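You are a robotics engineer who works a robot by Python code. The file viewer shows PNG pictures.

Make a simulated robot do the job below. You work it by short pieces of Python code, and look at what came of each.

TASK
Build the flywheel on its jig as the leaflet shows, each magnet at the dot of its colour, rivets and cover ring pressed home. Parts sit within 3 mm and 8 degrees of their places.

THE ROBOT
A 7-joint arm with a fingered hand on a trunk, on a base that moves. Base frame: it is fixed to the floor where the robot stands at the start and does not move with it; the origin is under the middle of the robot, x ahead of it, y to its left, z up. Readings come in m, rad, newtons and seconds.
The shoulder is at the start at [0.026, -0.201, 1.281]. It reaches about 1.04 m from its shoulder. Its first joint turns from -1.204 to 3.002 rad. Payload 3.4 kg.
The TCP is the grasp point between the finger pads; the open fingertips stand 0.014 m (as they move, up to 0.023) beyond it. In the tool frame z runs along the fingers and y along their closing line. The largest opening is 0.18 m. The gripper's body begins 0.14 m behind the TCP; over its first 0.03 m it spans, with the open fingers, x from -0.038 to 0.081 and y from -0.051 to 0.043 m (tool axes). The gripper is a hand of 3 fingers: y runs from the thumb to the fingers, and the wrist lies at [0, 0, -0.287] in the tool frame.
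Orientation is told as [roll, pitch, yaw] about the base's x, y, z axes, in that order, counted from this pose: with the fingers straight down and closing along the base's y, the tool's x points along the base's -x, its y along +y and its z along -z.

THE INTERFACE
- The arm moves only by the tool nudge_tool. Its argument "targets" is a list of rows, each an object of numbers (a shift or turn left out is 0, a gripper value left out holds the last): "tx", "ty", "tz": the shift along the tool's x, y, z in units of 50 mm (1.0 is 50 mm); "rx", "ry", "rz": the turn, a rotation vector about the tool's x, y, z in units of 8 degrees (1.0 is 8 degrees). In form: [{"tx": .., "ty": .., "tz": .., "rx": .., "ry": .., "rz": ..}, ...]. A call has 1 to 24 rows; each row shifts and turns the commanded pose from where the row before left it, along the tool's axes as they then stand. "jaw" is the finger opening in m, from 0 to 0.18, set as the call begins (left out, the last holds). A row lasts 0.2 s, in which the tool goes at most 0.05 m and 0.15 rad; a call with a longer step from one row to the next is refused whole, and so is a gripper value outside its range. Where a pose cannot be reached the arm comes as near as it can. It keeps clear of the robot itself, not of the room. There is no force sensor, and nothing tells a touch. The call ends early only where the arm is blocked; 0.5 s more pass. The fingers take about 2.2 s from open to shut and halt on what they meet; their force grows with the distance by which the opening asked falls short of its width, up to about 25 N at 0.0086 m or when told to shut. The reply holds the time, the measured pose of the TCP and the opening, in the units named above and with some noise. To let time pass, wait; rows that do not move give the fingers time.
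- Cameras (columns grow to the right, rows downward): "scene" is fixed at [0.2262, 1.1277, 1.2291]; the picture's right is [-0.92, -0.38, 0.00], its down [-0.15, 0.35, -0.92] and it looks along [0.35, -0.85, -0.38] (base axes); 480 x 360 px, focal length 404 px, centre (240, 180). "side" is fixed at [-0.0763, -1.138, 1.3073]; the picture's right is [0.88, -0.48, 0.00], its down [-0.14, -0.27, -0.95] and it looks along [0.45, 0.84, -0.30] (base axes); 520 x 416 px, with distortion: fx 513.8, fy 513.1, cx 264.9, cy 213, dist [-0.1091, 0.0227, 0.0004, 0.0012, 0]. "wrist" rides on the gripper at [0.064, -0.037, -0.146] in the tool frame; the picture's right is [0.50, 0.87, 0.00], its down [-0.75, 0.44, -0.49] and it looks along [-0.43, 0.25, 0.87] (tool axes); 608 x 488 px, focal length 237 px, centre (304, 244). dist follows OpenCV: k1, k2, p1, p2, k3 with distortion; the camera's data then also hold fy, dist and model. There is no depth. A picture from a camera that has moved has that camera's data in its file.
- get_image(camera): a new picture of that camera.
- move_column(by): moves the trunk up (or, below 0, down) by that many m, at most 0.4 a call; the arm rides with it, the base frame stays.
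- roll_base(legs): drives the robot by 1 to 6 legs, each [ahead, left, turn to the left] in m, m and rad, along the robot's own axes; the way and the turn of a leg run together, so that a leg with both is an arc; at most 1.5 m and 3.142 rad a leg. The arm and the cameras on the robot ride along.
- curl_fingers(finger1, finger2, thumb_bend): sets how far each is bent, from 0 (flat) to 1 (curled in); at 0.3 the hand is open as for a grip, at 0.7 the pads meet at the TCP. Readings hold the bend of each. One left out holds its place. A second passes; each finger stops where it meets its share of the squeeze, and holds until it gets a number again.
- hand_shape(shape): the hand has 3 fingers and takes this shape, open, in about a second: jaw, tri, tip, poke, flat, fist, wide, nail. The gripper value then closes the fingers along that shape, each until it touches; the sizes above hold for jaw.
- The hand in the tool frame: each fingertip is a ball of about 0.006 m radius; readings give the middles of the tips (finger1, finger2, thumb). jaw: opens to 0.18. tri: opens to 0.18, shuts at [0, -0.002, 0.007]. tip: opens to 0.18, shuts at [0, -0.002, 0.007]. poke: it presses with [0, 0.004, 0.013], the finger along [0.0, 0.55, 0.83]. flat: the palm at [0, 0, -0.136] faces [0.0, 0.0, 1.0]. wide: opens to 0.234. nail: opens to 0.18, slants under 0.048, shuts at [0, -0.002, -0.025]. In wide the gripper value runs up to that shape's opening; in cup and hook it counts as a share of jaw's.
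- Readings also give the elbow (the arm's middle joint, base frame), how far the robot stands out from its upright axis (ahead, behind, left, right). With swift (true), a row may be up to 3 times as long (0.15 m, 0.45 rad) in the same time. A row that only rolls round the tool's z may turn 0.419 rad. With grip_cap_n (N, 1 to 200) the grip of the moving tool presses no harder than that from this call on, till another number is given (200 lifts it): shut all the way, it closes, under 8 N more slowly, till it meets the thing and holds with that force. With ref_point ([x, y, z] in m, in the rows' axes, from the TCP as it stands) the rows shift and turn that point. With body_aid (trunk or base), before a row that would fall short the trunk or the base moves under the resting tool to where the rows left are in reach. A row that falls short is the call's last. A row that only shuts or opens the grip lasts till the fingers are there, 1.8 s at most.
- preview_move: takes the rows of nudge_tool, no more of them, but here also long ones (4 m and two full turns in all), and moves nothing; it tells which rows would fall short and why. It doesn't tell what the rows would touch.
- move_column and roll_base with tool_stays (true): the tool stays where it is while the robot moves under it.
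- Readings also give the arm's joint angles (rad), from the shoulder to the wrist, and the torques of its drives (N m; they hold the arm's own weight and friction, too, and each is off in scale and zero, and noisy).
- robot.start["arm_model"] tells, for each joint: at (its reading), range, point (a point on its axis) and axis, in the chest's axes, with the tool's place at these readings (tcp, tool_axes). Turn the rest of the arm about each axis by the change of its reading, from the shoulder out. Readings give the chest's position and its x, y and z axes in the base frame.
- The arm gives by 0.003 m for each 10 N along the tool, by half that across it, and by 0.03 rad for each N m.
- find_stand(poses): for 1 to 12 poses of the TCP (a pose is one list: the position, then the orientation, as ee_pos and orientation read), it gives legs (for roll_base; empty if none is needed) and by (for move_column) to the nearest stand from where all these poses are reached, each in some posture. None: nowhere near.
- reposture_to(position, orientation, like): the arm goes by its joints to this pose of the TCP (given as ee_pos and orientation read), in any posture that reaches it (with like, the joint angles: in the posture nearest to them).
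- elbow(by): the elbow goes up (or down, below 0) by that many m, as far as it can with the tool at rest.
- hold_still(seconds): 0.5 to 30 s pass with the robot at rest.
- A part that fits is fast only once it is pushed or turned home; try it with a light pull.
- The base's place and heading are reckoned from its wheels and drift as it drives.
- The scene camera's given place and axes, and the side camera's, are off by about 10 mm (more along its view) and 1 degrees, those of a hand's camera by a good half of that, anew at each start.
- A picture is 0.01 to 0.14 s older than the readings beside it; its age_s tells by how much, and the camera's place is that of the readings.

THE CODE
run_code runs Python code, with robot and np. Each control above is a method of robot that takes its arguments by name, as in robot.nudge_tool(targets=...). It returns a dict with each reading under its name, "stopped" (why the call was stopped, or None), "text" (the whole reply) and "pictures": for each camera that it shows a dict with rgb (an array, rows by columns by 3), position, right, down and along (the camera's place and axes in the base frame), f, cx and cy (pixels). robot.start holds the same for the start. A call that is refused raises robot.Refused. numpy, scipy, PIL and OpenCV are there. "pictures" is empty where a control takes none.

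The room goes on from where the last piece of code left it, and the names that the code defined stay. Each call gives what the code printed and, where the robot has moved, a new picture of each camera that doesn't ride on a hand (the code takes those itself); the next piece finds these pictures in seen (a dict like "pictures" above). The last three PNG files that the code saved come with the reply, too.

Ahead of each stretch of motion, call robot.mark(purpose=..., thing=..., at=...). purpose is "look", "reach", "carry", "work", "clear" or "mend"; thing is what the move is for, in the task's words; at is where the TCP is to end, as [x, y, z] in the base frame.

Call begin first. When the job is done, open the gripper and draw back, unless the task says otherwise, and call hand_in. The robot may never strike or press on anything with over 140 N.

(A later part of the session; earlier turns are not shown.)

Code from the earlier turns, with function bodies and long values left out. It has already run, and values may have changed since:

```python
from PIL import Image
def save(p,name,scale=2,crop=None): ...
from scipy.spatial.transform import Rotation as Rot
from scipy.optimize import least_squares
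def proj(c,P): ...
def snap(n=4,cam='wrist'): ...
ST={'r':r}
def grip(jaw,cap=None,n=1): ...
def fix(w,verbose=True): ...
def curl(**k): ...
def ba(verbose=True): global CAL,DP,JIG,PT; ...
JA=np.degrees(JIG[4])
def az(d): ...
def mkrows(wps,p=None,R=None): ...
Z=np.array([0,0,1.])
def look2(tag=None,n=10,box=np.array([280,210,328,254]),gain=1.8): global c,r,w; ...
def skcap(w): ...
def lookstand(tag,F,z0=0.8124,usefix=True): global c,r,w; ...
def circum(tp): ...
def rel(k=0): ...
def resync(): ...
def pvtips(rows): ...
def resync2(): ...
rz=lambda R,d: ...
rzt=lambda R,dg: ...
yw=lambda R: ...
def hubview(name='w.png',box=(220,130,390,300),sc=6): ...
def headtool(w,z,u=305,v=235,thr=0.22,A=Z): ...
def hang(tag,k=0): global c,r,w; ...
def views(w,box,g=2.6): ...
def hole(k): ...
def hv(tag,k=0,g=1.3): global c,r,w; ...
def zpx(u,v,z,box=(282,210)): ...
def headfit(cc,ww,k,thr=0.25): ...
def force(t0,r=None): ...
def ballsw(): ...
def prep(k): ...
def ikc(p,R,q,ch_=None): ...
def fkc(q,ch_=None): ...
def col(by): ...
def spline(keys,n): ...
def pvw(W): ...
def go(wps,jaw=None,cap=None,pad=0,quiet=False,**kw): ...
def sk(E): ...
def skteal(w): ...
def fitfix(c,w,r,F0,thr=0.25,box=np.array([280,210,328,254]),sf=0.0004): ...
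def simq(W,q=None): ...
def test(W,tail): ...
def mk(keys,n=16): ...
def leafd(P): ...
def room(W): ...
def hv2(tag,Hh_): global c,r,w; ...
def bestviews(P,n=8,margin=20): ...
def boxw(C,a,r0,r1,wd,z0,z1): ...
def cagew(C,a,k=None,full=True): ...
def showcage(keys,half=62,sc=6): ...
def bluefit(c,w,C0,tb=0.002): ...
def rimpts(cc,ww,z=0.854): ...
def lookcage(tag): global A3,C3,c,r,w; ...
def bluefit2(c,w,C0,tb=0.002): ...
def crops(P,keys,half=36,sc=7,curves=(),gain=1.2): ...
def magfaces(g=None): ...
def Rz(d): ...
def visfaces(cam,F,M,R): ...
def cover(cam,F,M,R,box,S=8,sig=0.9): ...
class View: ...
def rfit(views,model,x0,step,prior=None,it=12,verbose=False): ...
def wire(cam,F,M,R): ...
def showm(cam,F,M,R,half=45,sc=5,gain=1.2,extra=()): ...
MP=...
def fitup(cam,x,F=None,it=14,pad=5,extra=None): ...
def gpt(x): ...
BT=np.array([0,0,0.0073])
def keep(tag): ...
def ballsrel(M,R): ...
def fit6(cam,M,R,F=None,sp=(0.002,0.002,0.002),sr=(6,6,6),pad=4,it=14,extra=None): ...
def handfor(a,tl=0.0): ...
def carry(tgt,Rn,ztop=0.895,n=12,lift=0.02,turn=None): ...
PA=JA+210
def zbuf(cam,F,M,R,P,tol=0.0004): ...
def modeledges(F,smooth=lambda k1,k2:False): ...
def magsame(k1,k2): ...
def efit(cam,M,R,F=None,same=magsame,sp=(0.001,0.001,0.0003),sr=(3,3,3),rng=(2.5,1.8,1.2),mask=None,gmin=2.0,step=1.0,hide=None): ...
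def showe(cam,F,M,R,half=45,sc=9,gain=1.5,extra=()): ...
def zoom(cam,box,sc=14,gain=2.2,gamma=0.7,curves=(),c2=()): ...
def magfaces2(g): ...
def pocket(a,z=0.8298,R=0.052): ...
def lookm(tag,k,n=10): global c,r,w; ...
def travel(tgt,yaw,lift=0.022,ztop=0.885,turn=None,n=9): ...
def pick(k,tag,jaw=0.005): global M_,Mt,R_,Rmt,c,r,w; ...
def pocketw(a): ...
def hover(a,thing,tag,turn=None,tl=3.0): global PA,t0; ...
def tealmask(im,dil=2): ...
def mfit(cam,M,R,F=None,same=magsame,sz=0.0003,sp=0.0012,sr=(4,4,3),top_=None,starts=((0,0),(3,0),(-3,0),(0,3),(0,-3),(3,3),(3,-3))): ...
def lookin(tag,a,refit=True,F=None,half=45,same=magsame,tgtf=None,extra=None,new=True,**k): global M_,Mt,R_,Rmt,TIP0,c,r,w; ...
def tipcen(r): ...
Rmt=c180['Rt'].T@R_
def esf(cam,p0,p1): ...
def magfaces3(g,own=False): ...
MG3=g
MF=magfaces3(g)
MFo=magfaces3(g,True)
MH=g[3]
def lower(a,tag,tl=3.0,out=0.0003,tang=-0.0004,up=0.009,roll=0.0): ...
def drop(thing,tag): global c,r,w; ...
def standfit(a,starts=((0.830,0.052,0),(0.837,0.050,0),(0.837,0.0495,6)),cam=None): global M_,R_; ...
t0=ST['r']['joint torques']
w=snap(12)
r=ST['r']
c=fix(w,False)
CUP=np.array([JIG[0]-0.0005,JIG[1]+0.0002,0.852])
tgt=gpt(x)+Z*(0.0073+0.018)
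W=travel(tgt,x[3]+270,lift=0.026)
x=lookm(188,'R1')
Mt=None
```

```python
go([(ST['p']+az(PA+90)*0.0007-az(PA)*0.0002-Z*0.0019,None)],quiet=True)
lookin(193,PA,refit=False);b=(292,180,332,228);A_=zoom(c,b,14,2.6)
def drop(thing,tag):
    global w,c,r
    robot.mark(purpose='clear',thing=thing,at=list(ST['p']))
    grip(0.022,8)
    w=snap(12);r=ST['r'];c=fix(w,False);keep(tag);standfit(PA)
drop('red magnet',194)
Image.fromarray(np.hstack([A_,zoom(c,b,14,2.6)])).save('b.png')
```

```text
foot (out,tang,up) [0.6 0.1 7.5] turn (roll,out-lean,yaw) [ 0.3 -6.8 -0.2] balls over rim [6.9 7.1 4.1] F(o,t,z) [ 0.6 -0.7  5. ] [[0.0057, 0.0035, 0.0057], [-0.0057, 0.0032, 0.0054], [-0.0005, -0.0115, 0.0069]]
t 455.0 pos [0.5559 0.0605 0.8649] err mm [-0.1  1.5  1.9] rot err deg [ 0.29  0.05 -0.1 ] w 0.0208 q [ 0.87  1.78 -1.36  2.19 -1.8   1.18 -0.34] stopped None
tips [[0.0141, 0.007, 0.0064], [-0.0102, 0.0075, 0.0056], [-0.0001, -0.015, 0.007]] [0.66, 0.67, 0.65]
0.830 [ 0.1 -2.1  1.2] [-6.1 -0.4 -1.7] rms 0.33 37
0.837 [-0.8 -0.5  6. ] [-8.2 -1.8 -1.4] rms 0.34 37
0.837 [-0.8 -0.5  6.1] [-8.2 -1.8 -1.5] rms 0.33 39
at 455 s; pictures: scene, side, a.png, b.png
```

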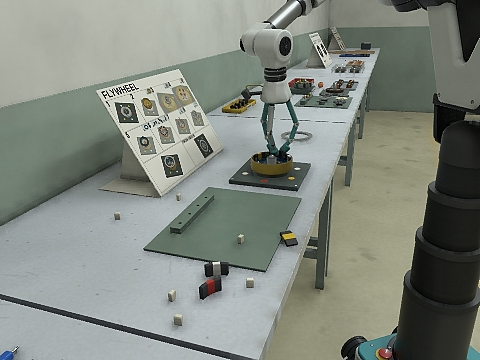

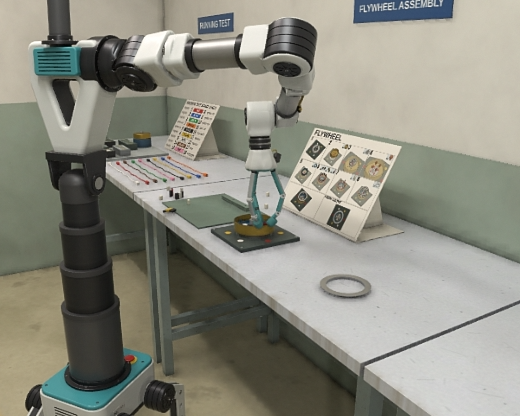

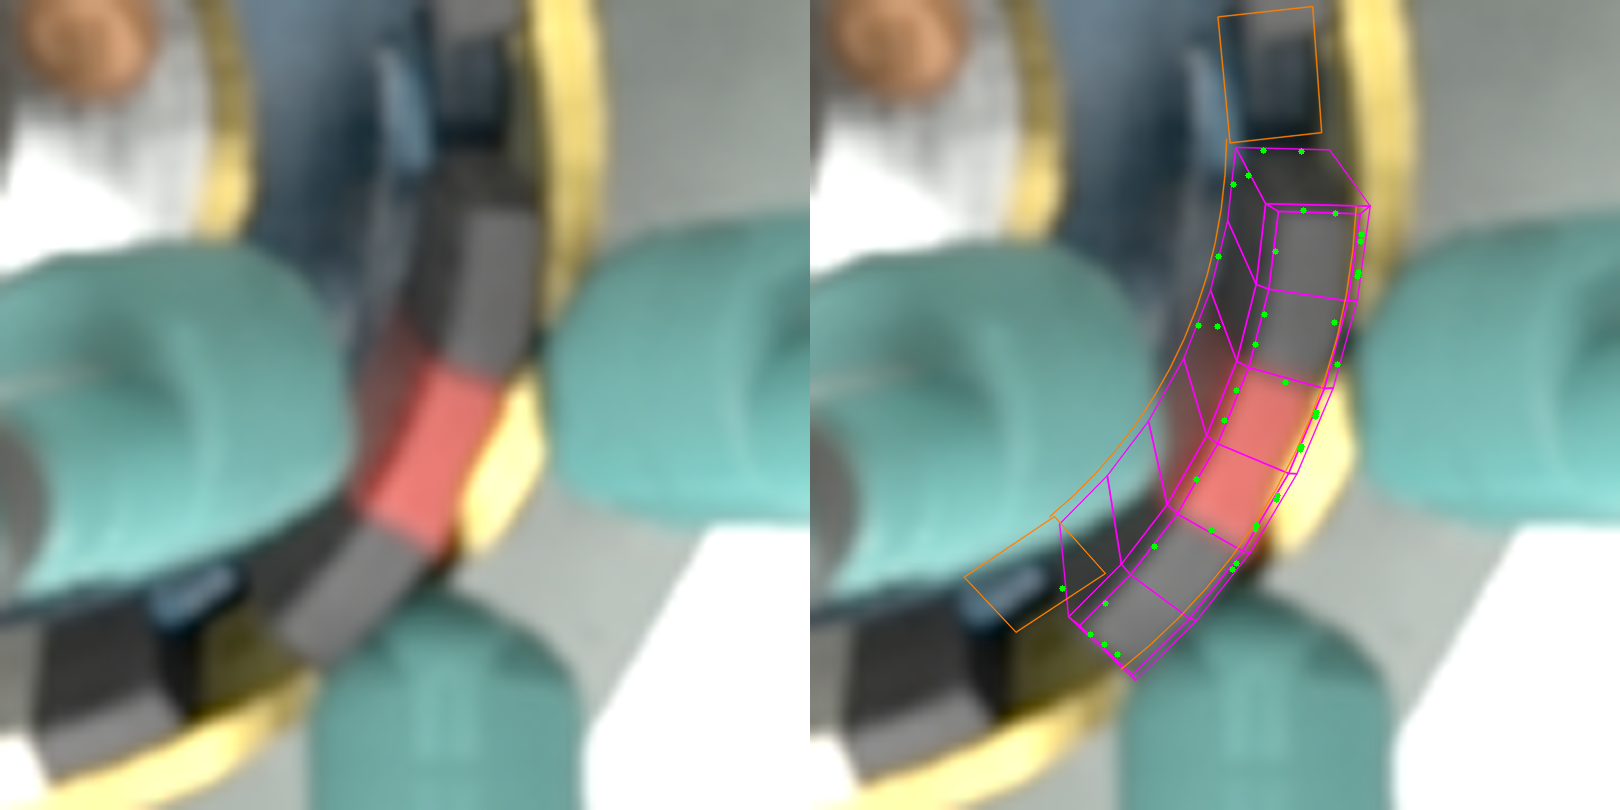

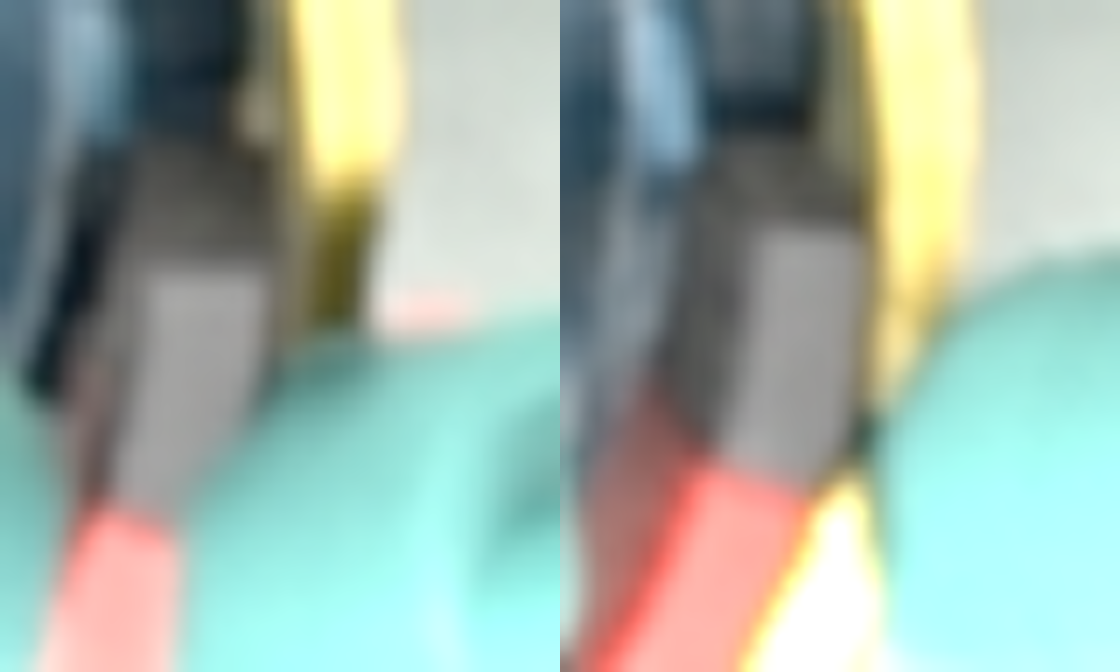

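```python
def thumbin(a,zt=0.8465,jaw=0.034,tang=0.0):
    global w,c,r,t0
    pA=ST['p'].copy();o=az(a);t=az(a+90);dz=ballsw()[2,2]-zt;dR=0.0535-(c['tcp']+c['Rt']@BT-CUP)@o;dT=tang-(ballsw()[2]-CUP)@t;d_=o*dR+t*dT
    go([(pA+Z*0.0005,None),(pA+d_*0.5,None),(pA+d_-Z*dz*0.6,None),(pA+d_-Z*dz,None)],jaw=jaw,cap=8,quiet=True);t0=ST['r']['joint torques']
    curl(thumb_bend=0.70)
    w=snap(8);r=ST['r'];c=fix(w,False);print(((ballsw()-pocket(a))@Rz(a)*1000).round(1).tolist(),(force(t0)@Rz(a)).round(1))
robot.mark(purpose='mend',thing='red magnet',at=list(ST['p']-Z*0.012))
thumbin(PA,tang=-0.002);keep(195);standfit(PA,((0.830,0.052,0),(0.834,0.052,0)))
```

```text
t 457.7 pos [0.5541 0.0602 0.8549] err mm [-0.7  1.8  0.9] rot err deg [ 0.29  0.05 -0.1 ] w 0.0155 q [ 0.86  1.77 -1.38  2.19 -1.82  1.16 -0.32] stopped None
tips [[0.0199, 0.0118, 0.007], [-0.0211, 0.0117, 0.0063], [0.0001, -0.0107, 0.0078]] [0.63, 0.62, 0.69]
[[14.6, 16.0, 18.2], [10.9, -24.8, 18.9], [-9.3, -1.8, 15.1]] [-1.   0.3 -1.7]
0.830 [-1.3 -2.4  2.7] [-9.6  4.  -0.6] rms 0.35 52
0.834 [-2.6 -0.5  5.4] [-7.7  5.   0. ] rms 0.33 52
at 458 s; pictures: scene, side, a.png
```

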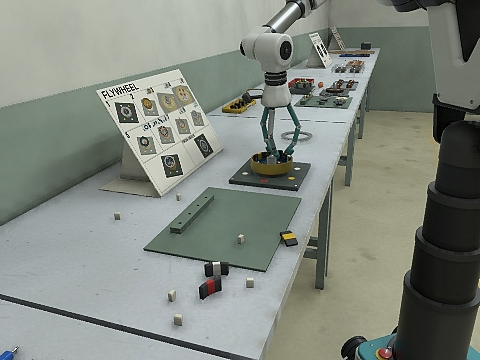

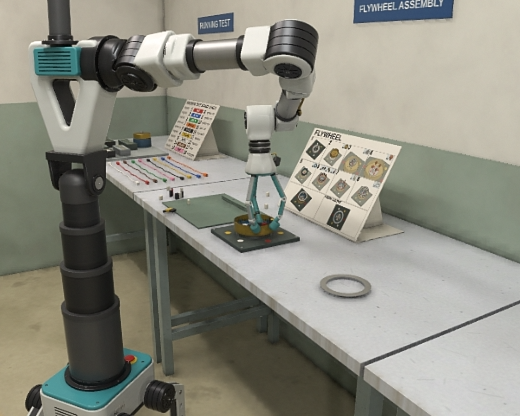

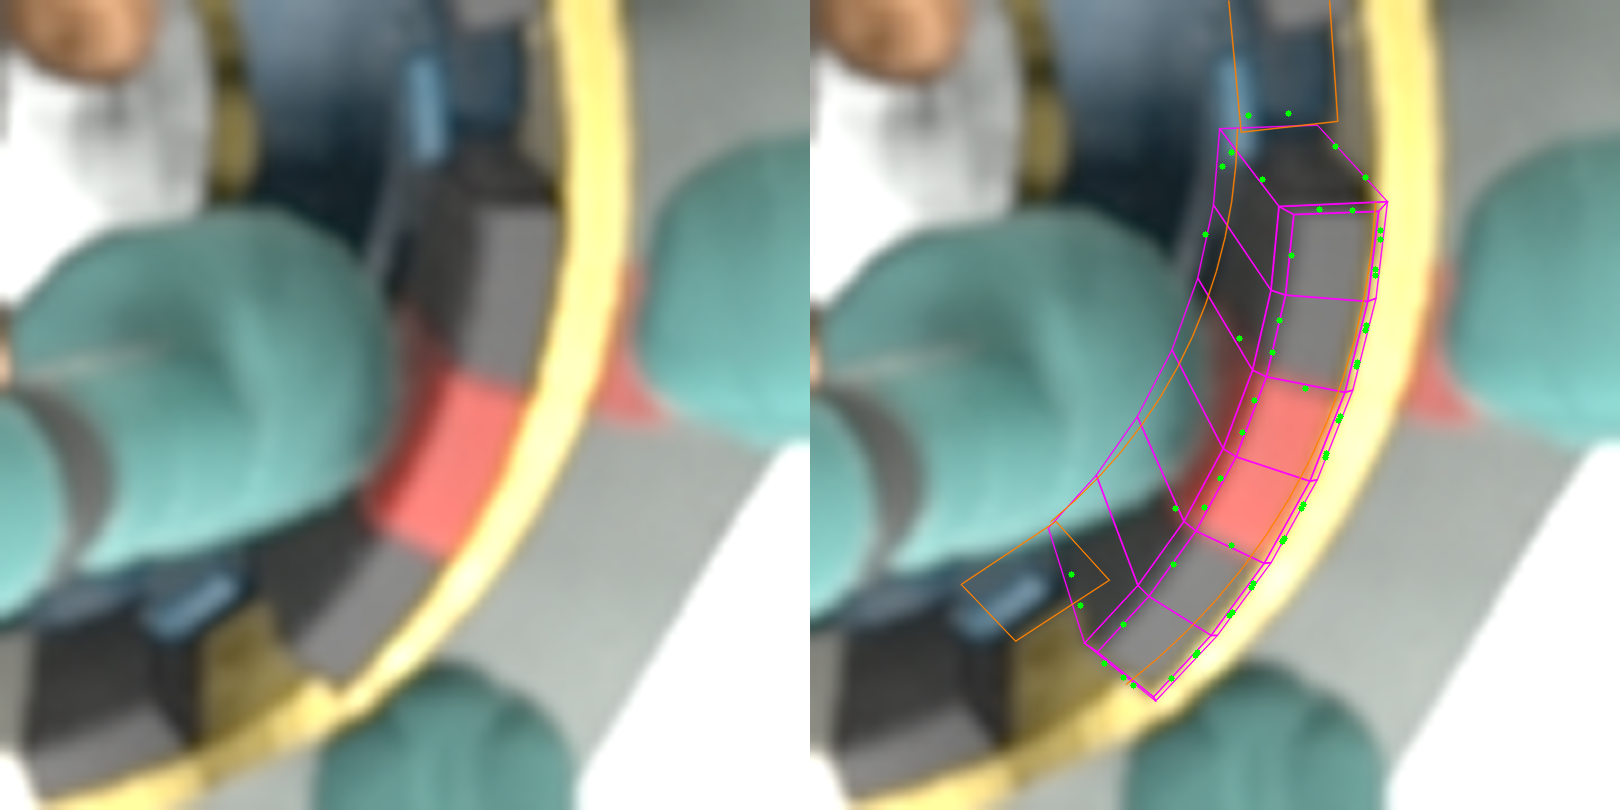

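```python
pA=ST['p'].copy();o=az(PA);t=az(PA+90)
go([(pA+o*0.0005+t*0.0015,None),(pA+o*0.0005+t*0.003-Z*0.0005,None),(pA+o*0.0005+t*0.004-Z*0.002,None)],quiet=True)
w=snap(8);r=ST['r'];c=fix(w,False);keep(196);print(((ballsw()-pocket(PA))@Rz(PA)*1000).round(1).tolist(),(force(t0)@Rz(PA)).round(1))
standfit(PA,((0.830,0.052,0),(0.834,0.052,0)));Image.open('a.png').save('b.png')
curl(thumb_bend=0.655)
w=snap(12);r=ST['r'];c=fix(w,False);keep(197)
standfit(PA,((0.830,0.052,0),(0.834,0.052,0)))
```

```text
[[12.7, 19.4, 16.1], [9.0, -21.4, 16.8], [-7.4, 1.6, 14.6]] [-5.6 -2.3  0.7]
0.830 [ 1.  -1.3  1.1] [-7.3 -0.3  1.1] rms 0.35 46
0.834 [ 0.7 -0.5  2.7] [-7.  -0.8  1.2] rms 0.35 49
t 459.7 pos [0.5594 0.0594 0.8519] err mm [ 0.6  1.4 -0.1] rot err deg [ 0.24  0.11 -0.1 ] w 0.0211 q [ 0.85  1.76 -1.38  2.17 -1.82  1.16 -0.34] stopped None
tips [[0.0199, 0.0118, 0.007], [-0.0211, 0.0117, 0.0063], [-0.0005, -0.0182, 0.0072]] [0.63, 0.62, 0.64]
0.830 [ 0.4 -0.5 -0.4] [-1.6  0.   0.2] rms 0.36 51
0.834 [-0.4  0.9  2.8] [-1.1 -0.7  0. ] rms 0.39 51
at 460 s; pictures: scene, side, b.png, a.png
```

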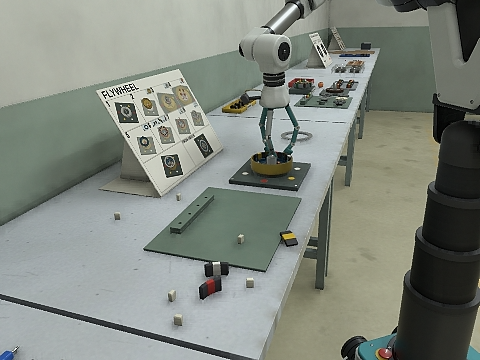

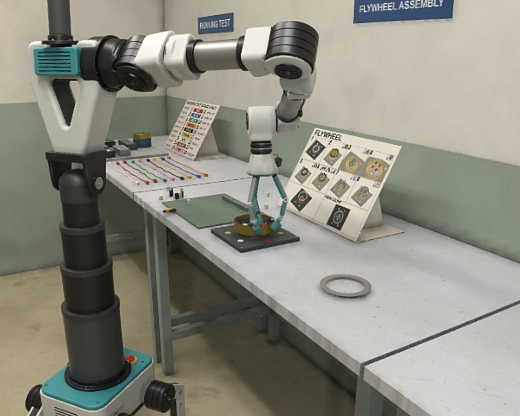

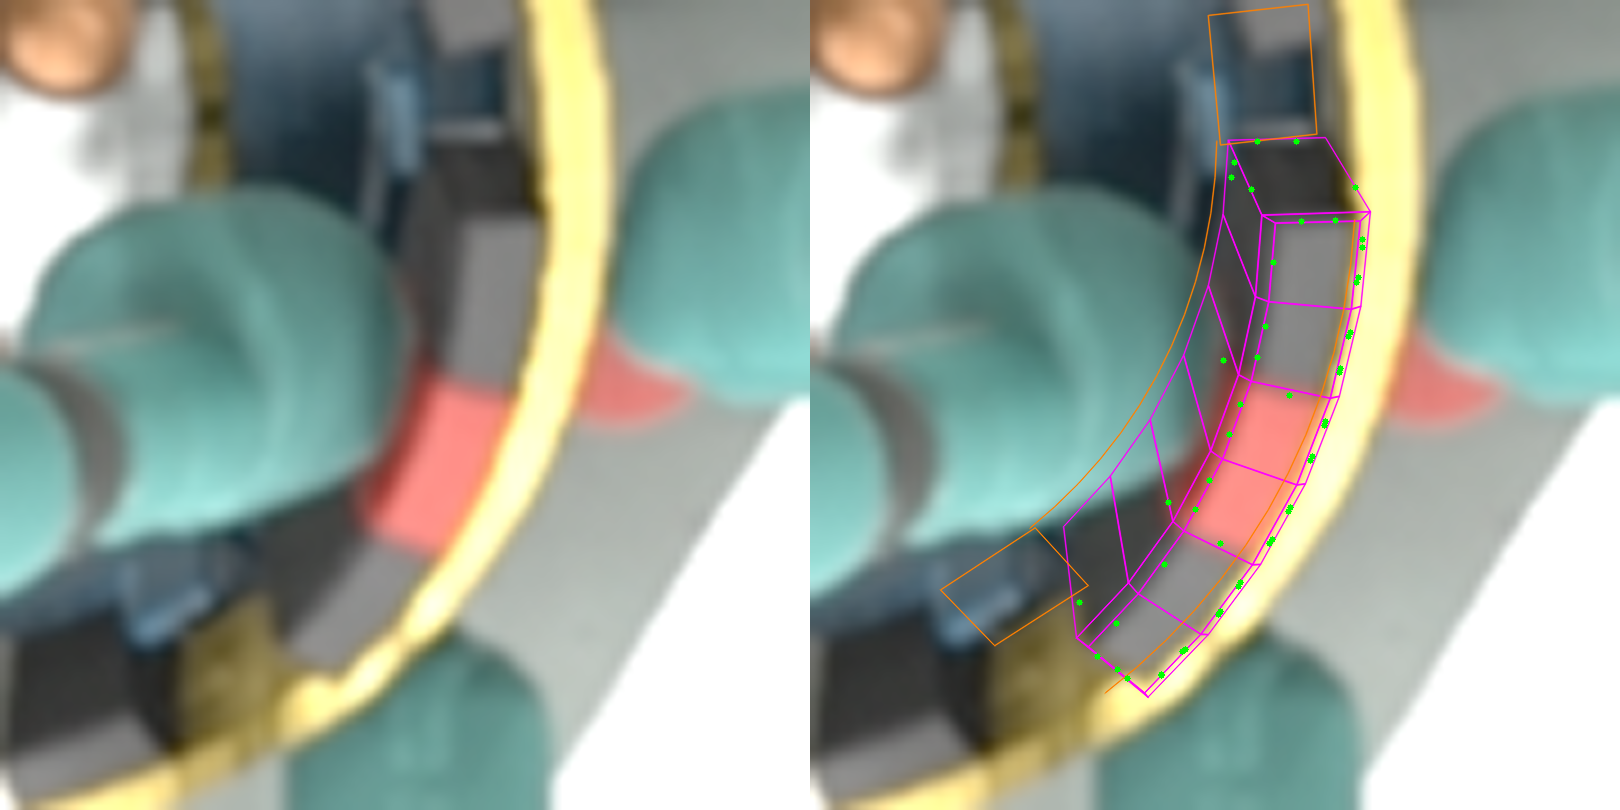

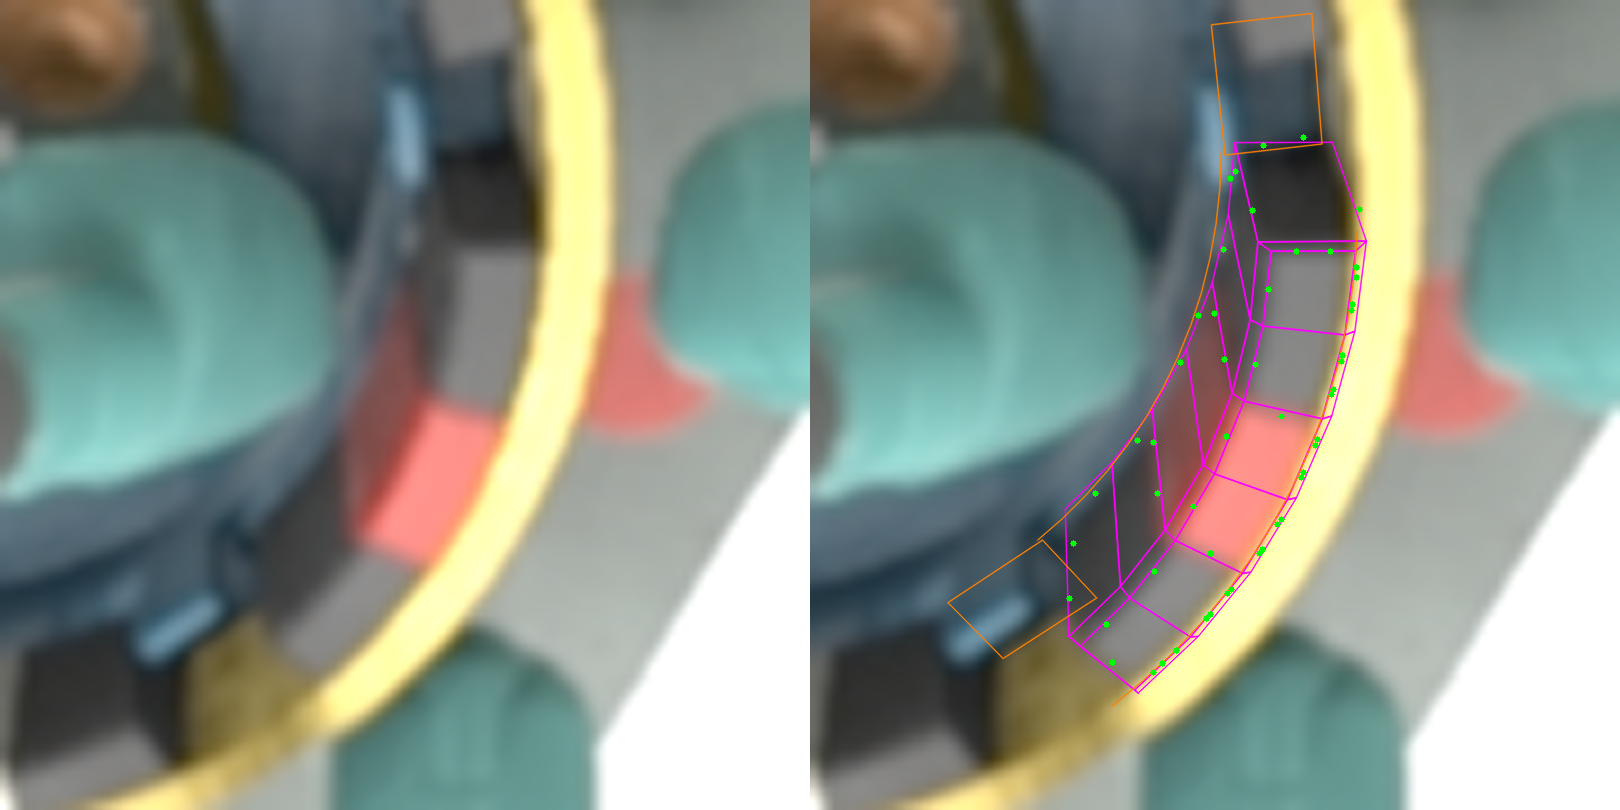

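```python
x=MP['W2'];tgt=gpt(x)+Z*(0.0073+0.02)
W=travel(tgt,x[3]+270,lift=0.028,n=13);print(np.array([w_[0] for w_ in W]).round(3)[::3],len(mkrows(W)[0]))
robot.mark(purpose='reach',thing='white magnet',at=list(gpt(x)+Z*0.0073))
go(W,jaw=0.034,cap=8)
x=lookm(198,'W2');save(w,'b.png',2)
```

```text
[[0.559 0.058 0.88 ]
 [0.55  0.143 0.883]
 [0.531 0.331 0.885]
 [0.511 0.518 0.885]
 [0.502 0.602 0.856]] 21
t 464.4 pos [0.5039 0.6024 0.8455] err mm [ 1.4  0.7 -1.6] rot err deg [-0.06  0.23  0.08] w 0.0366 q [ 1.19  0.35 -1.36  1.38 -1.95  1.56 -0.41] stopped None
W2 [  0.5027   0.5992   0.8005 -59.1553] rms 5.1 tcp-grip (out,tang,up) [-4.8  2.  19. ] yaw err -0.9 balls [[9.3, 21.7, 38.5], [8.5, -19.3, 39.4], [-26.4, 2.1, 38.9]]
at 464 s; pictures: scene, side, a.png, b.png
```

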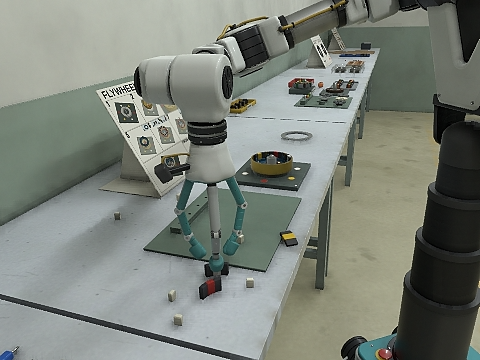

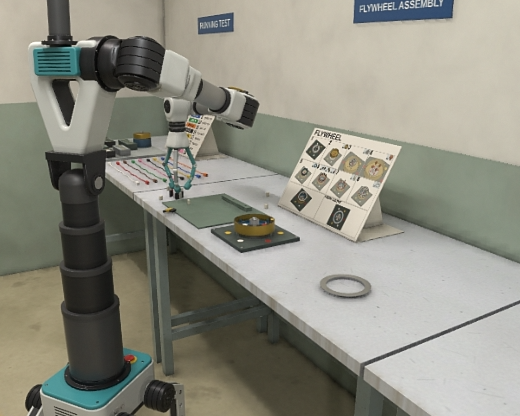

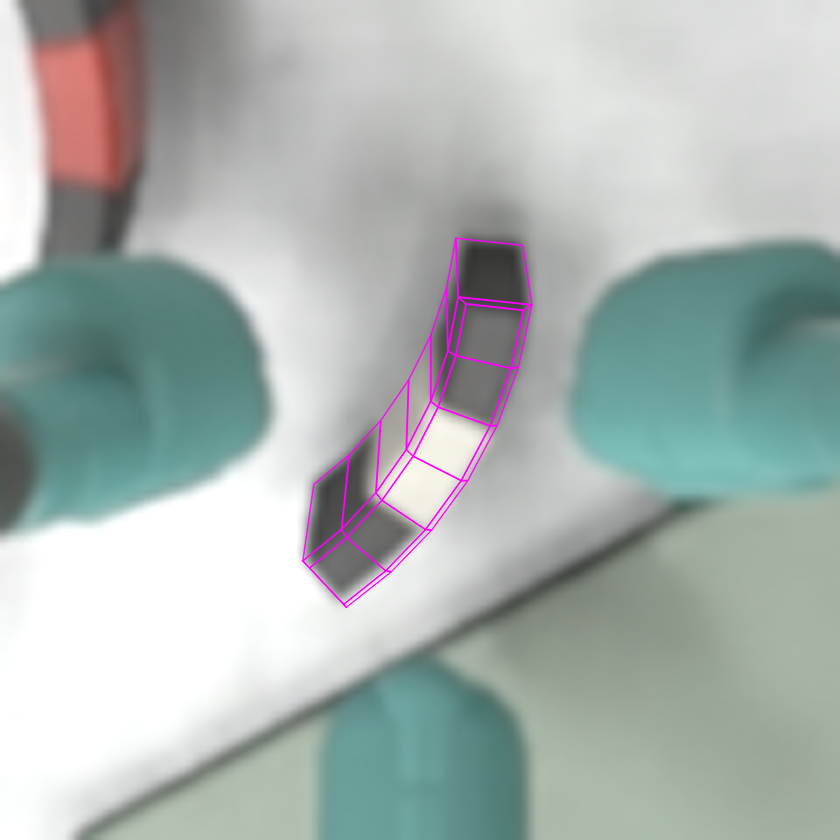

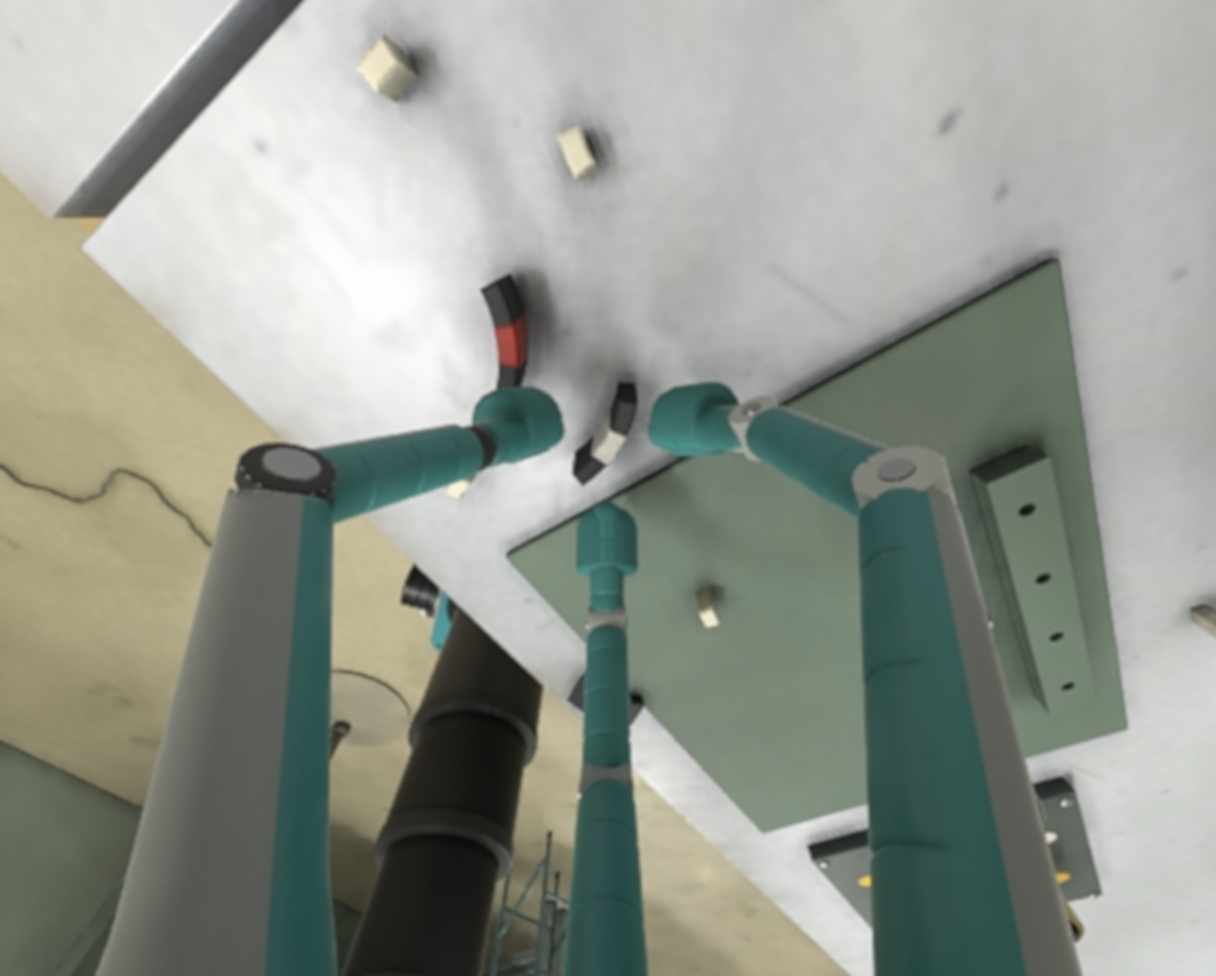

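```python
for cc,x_ in ((c198,MP['W2']),(c188,fitup(c188,MP['R1'],MFo)[0]),(c189,MP['R1']),(c179,MP['Y1']),(c198,fitup(c198,MP['R2'],MFo)[0])):
    M_,R_,y,sd,rms=fit6(cc,np.array(x_[:3]),Rz(x_[3]),MFo,sp=(0.004,0.004,0.004),sr=(0.1,0.1,3));print(np.round(x_,4),(y[:3]*1000).round(1),y[3:].round(1),(sd[:3]*1000).round(1),round(rms,1))
MP['R2']=x_
```

```text
[  0.5027   0.5992   0.8005 -59.1553] [ 0.1 -0.1 -0.5] [0.7 0.1 0.1] [0.1 0.1 0.2] 5.0
[  0.6059   0.3695   0.806  -34.5029] [0. 0. 0.] [0. 0. 0.] [0.1 0.2 0.5] 3.0
[  0.606    0.3693   0.806  -34.5646] [-0.  0. -0.] [ 0.1 -0.1  0. ] [0.1 0.2 0.4] 2.8
[  0.4984   0.425    0.806  -68.9041] [-0.1  0.2  0.3] [0.1 0.1 0.1] [0.1 0.3 0.5] 3.3
[  0.4873   0.6582   0.8005 -23.8952] [1.6 0.5 7.1] [ 0.1 -0.9  1.1] [0.1 0.1 0.4] 6.9
at 464 s; pictures: none, as the robot has not moved
```

```python
MP['R2']=[0.4895,0.654,0.8005,-27];GD=0.0034
Mt=None
pick('W2',199)
if Mt is not None:
    TIP0=tipcen(r);Image.open('a.png').save('b.png')
    hover(JA+30,'white magnet',201,tl=7)
```

```text
W2 [  0.5033   0.5986   0.8005 -59.9835] rms 3.9 tcp-grip (out,tang,up) [-1.   0.5  1.1] yaw err 0.9 balls [[8.6, 14.1, 20.8], [9.1, -12.9, 21.7], [-15.2, 0.2, 20.4]]
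W2 [  0.5033   0.5992   0.8005 -59.8673] rms 4.3 tcp-grip (out,tang,up) [-0.6 -0.5 -1.3] yaw err 0.7 balls [[9.0, 13.9, 17.5], [10.1, -15.9, 17.7], [-15.1, 0.2, 17.4]]
t 467.6 pos [0.5037 0.5977 0.8258] err mm [0.4 2.3 0.6] rot err deg [ 0.17 -0.17  0.13] w 0.011 q [ 1.17  0.36 -1.38  1.38 -1.97  1.53 -0.43] stopped None
tips [[0.0049, 0.0051, 0.0046], [-0.0061, 0.0049, 0.0057], [0.0004, -0.0104, 0.0054]] [0.7, 0.7, 0.67]
in hand [ 0.7 -0.1 -0. ] [-1.5 -4.   4.5] 3.0 [[7.2, 3.9, 19.6], [6.2, -7.0, 18.2], [-8.6, 0.4, 19.8]]
21 rows, yaw 298
t 472.4 pos [0.5972 0.1379 0.881 ] err mm [-0.3  0.9  0.4] rot err deg [-0.    0.31 -0.12] w 0.0111 q [ 1.05  1.68 -1.41  2.12 -1.73  1.16 -2.47] stopped None
10.1:[-2.6  1.3 -1.9] | 9.9:[-4.2  1.  -1.7] | 9.7:[-4.3  0.6 -1.6] | 9.7:[-4.7 -2.  -1. ]
rms 0.24 16
foot (out,tang,up) [-3.7 -0.8 24.2] turn (roll,out-lean,yaw) [-2.5 -5.5 -2.2] balls over rim [22.5 21.7 20.3] F(o,t,z) [0. 0. 0.] [[0.0056, 0.0028, 0.0059], [-0.0073, 0.0025, 0.0063], [0.0004, -0.0107, 0.0073]]
at 472 s; pictures: scene, side, b.png, a.png
```

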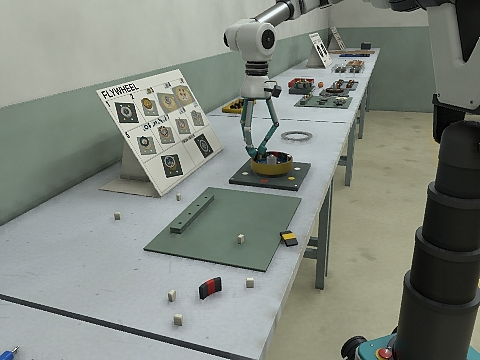

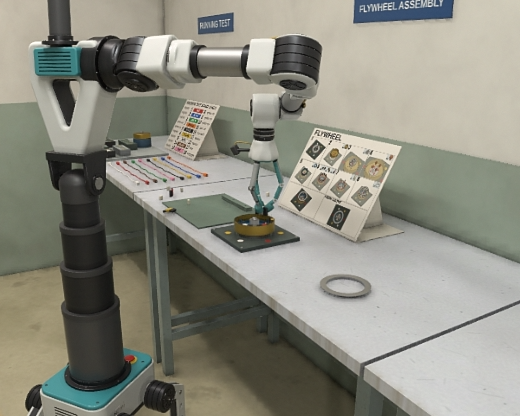

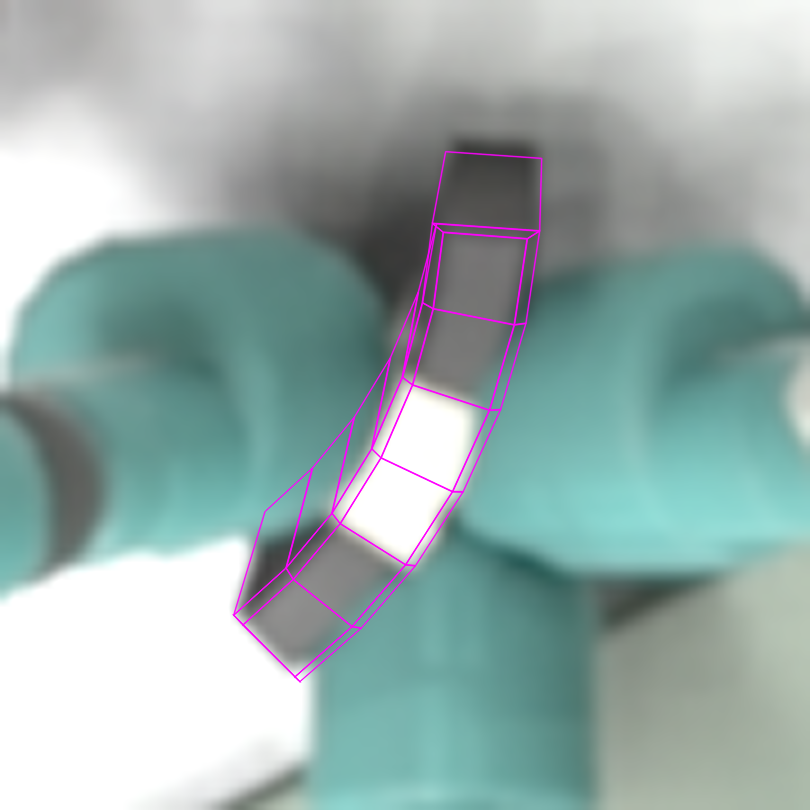

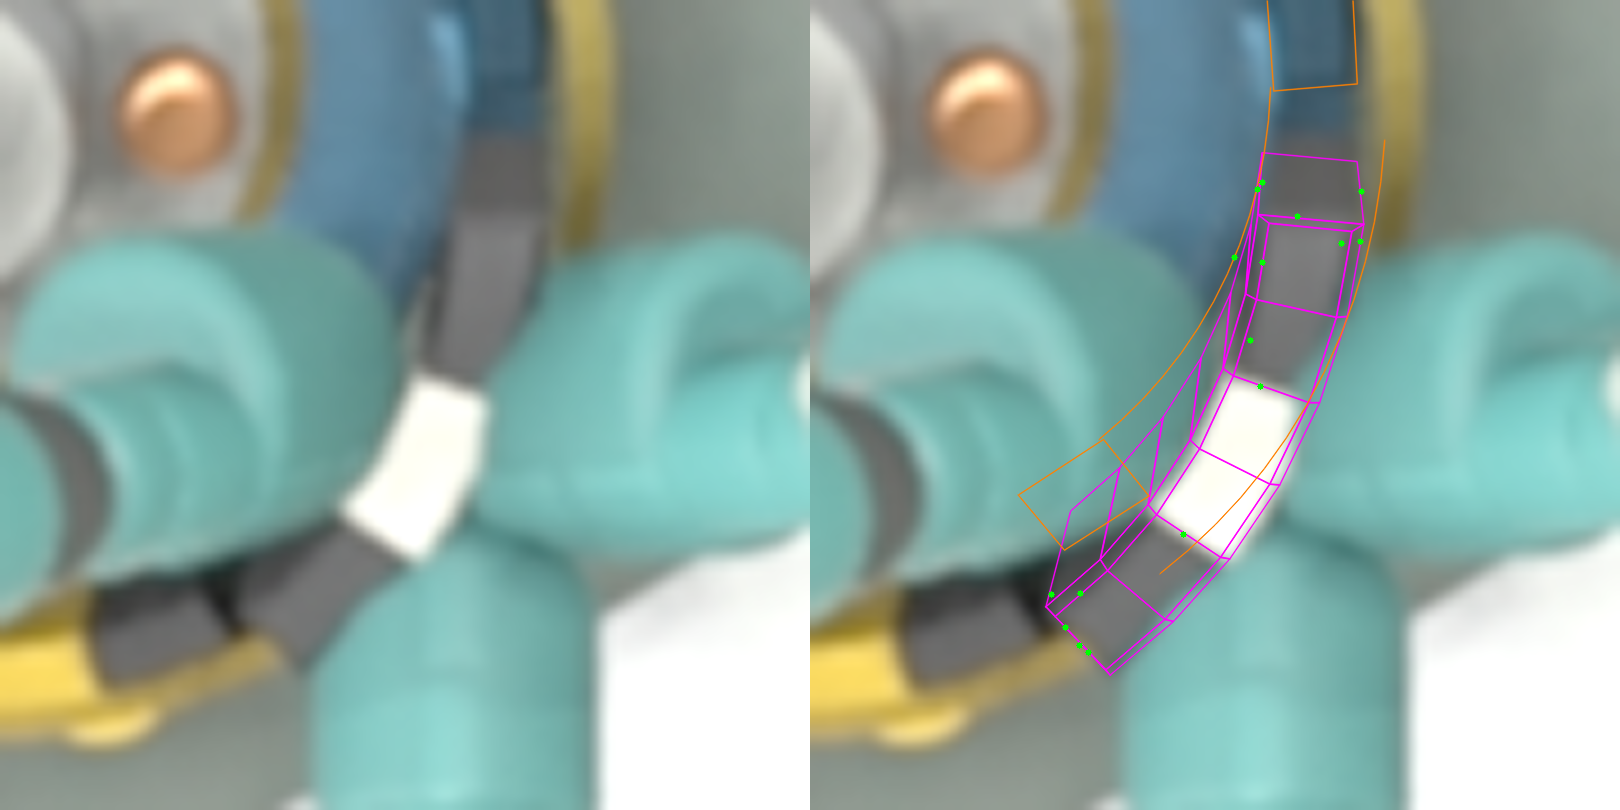

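```python
def footfix(px,half=45,sc=9):
    """px: middle of the near lower end edge in the enlarged picture"""
    global M_,R_,Mt,Rmt
    u,v=proj(c,np.vstack([M_+p@R_.T for p,_ in MF]).mean(0))[0];uv=np.array([int(u)-half,int(v)-half])+np.array(px)/sc
    ha=np.radians(MG3[2]);Pl=np.array([0.0505*(np.cos(ha)-1),0.0505*np.sin(ha),0.0009]);tp=np.array([0,0,MH])
    def pose(y): R1=R_@Rot.from_rotvec(np.radians([y[0],y[1],0])).as_matrix();return M_+R_@tp-R1@tp,R1
    s=least_squares(lambda y:proj(c,pose(y)[0]+pose(y)[1]@Pl)[0]-uv,[0,0]);M_,R_=pose(s.x);print('footfix',s.x.round(1))
    Mt=c['Rt'].T@(M_-c['tcp']);Rmt=c['Rt'].T@R_
footfix((506,134))
lookin(201,PA,refit=False,new=False);Image.open('a.png').save('c.png')
lower(PA,202,tl=6,out=-0.0002,tang=0.0006,up=0.009)
```

```text
footfix [7.1 2.1]
foot (out,tang,up) [-4.4  1.9 24.2] turn (roll,out-lean,yaw) [ 4.7 -3.5 -1.9] balls over rim [22.5 21.7 20.3] F(o,t,z) [0. 0. 0.] [[0.0056, 0.0028, 0.0059], [-0.0073, 0.0025, 0.0063], [0.0004, -0.0107, 0.0073]]
foot (out,tang,up) [-1.   0.4  9. ] turn (roll,out-lean,yaw) [-0.3 -6.1  0. ] balls over rim [7.2 7.4 4.8] F(o,t,z) [-0.1  0.3  0. ] [[0.0056, 0.0028, 0.0059], [-0.0073, 0.0025, 0.0063], [0.0004, -0.0107, 0.0073]]
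at 473 s; pictures: scene, side, c.png, a.png, b.png
```

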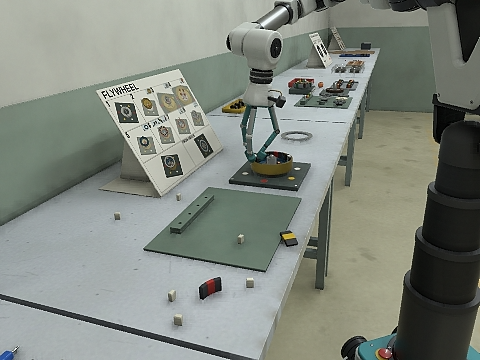

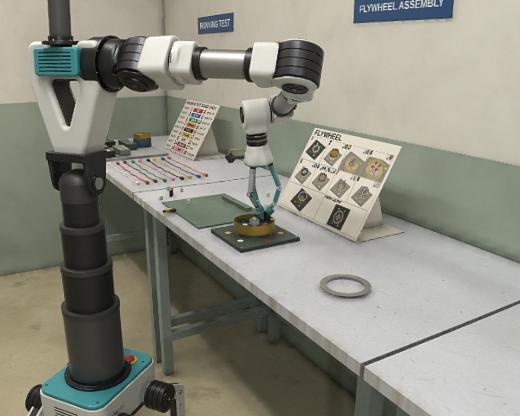

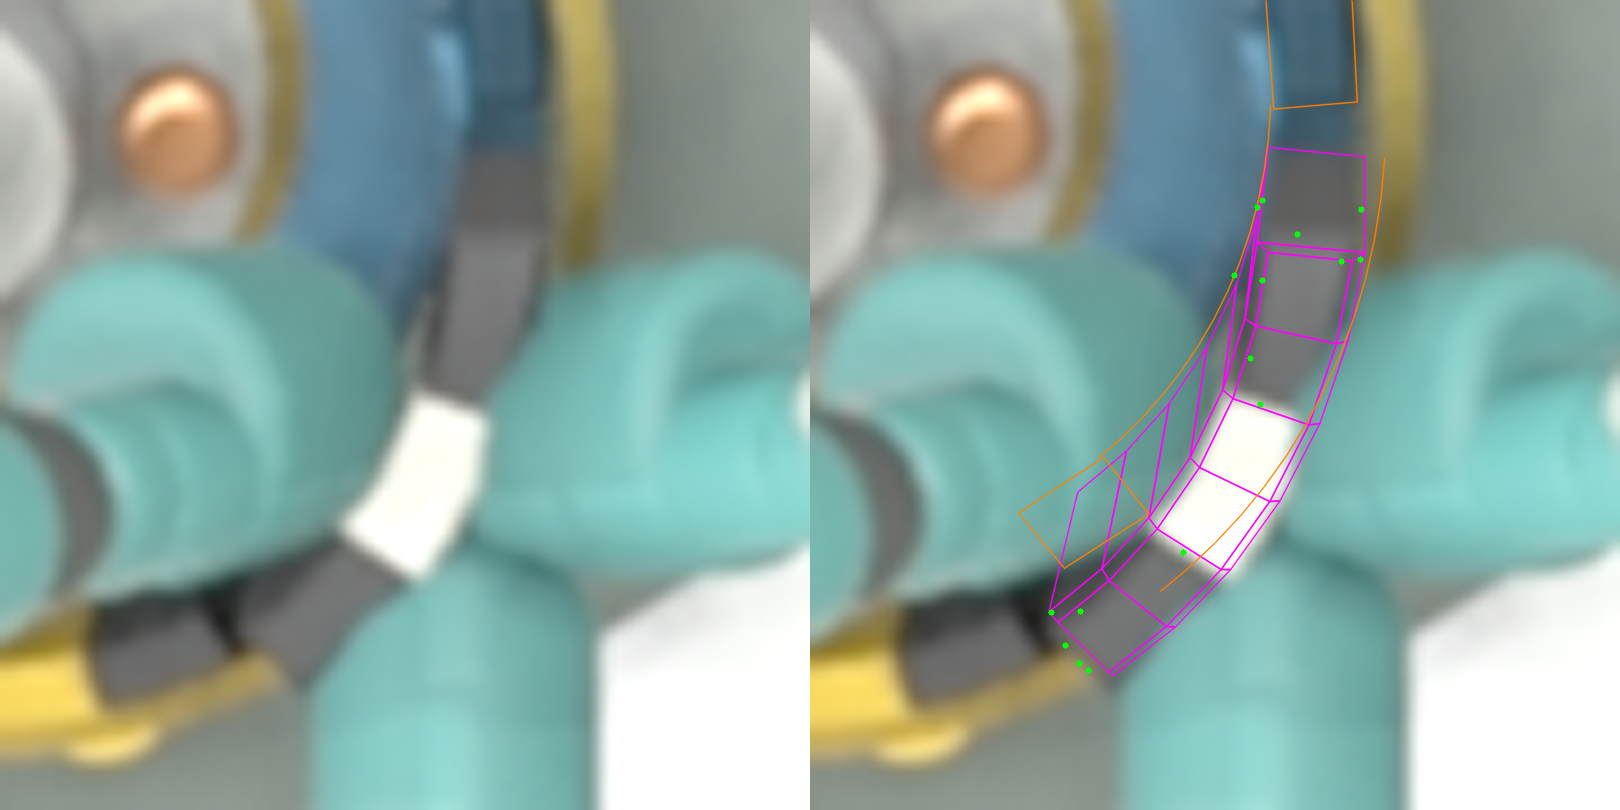

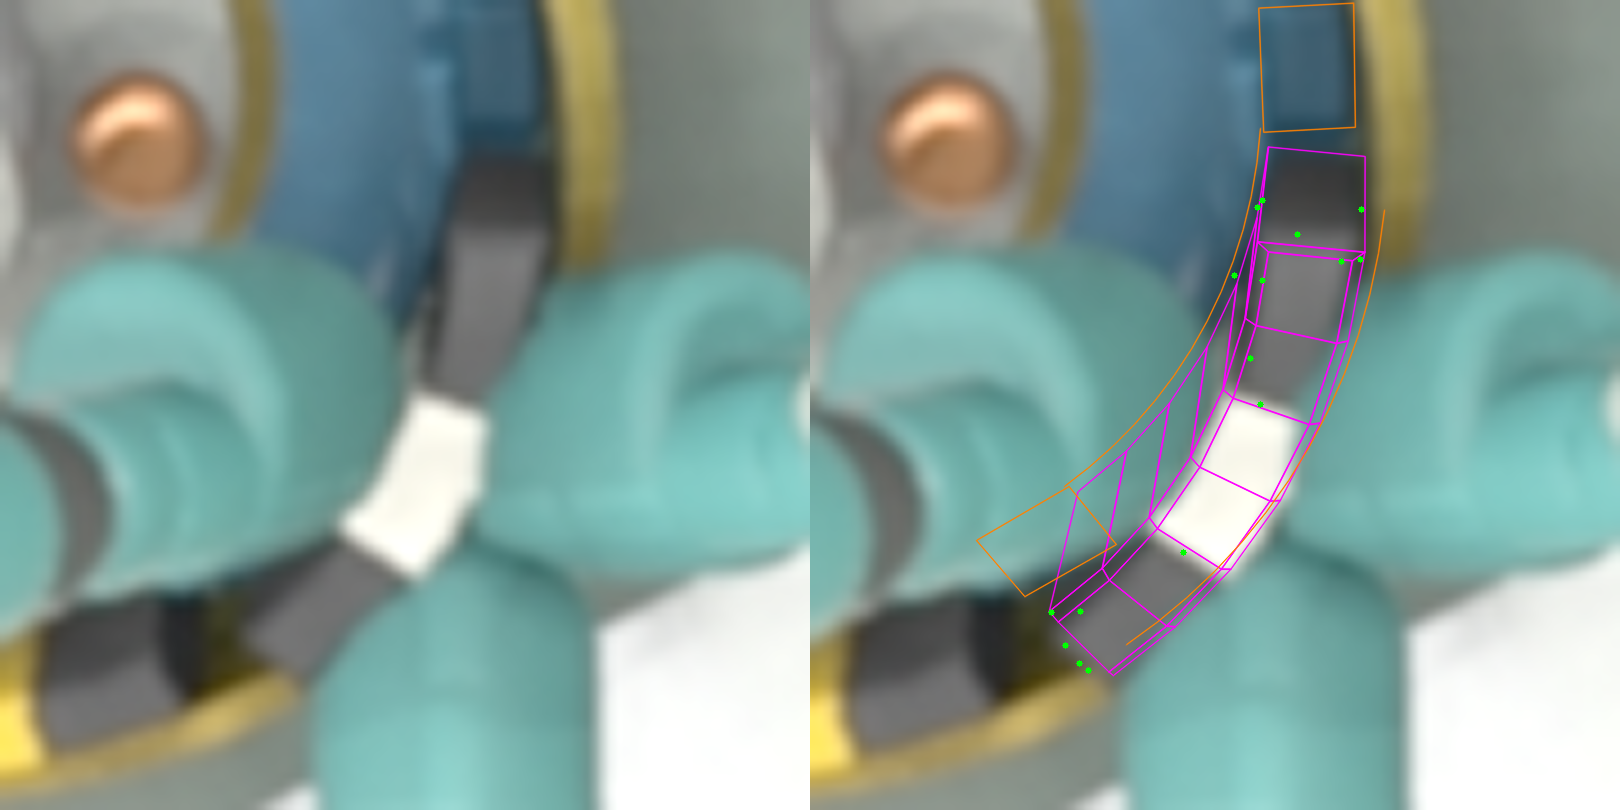

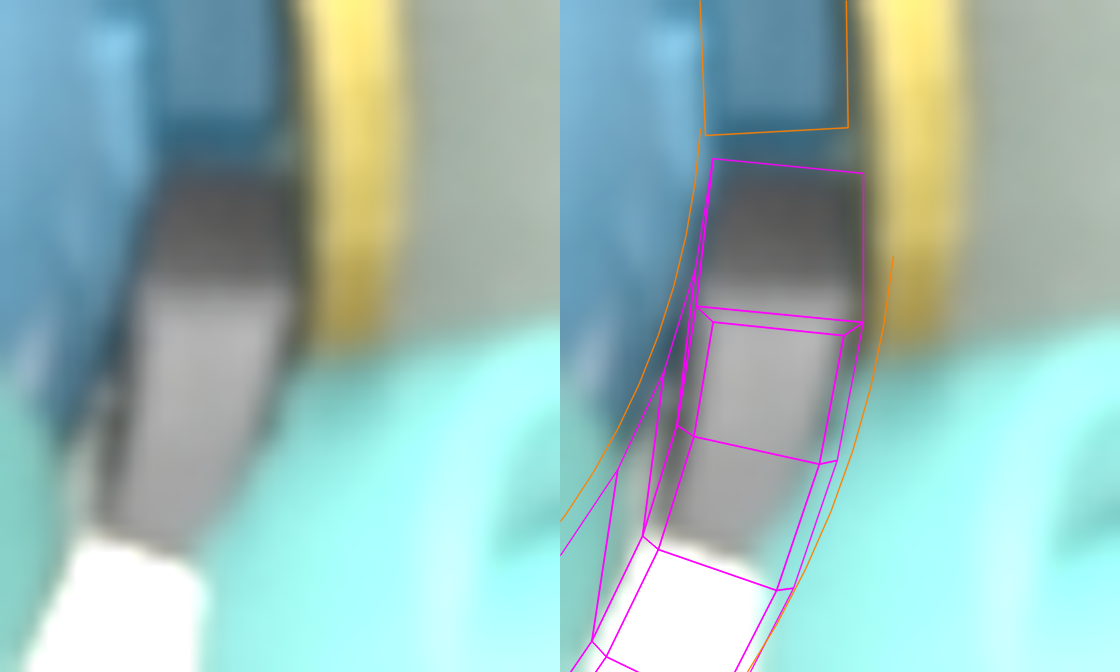

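```python
pA=ST['p'].copy();o=az(PA);t=az(PA+90)
go([(pA+o*0.0007+t*0.0004-Z*0.0017,None),(pA+o*0.0008+t*0.0015-Z*0.0019,None)],quiet=True)
lookin(203,PA,refit=False);b=(292,180,332,228);A_=zoom(c,b,14,2.6);Image.fromarray(A_).save('b.png')
```

```text
foot (out,tang,up) [-0.5  0.8  8.3] turn (roll,out-lean,yaw) [-0.4 -6.1  0.1] balls over rim [6.8 6.5 4.1] F(o,t,z) [-1.  -0.5  1.3] [[0.0047, 0.0031, 0.0055], [-0.0073, 0.0025, 0.0063], [0.0001, -0.0114, 0.007]]
at 474 s; pictures: scene, side, a.png, b.png
```

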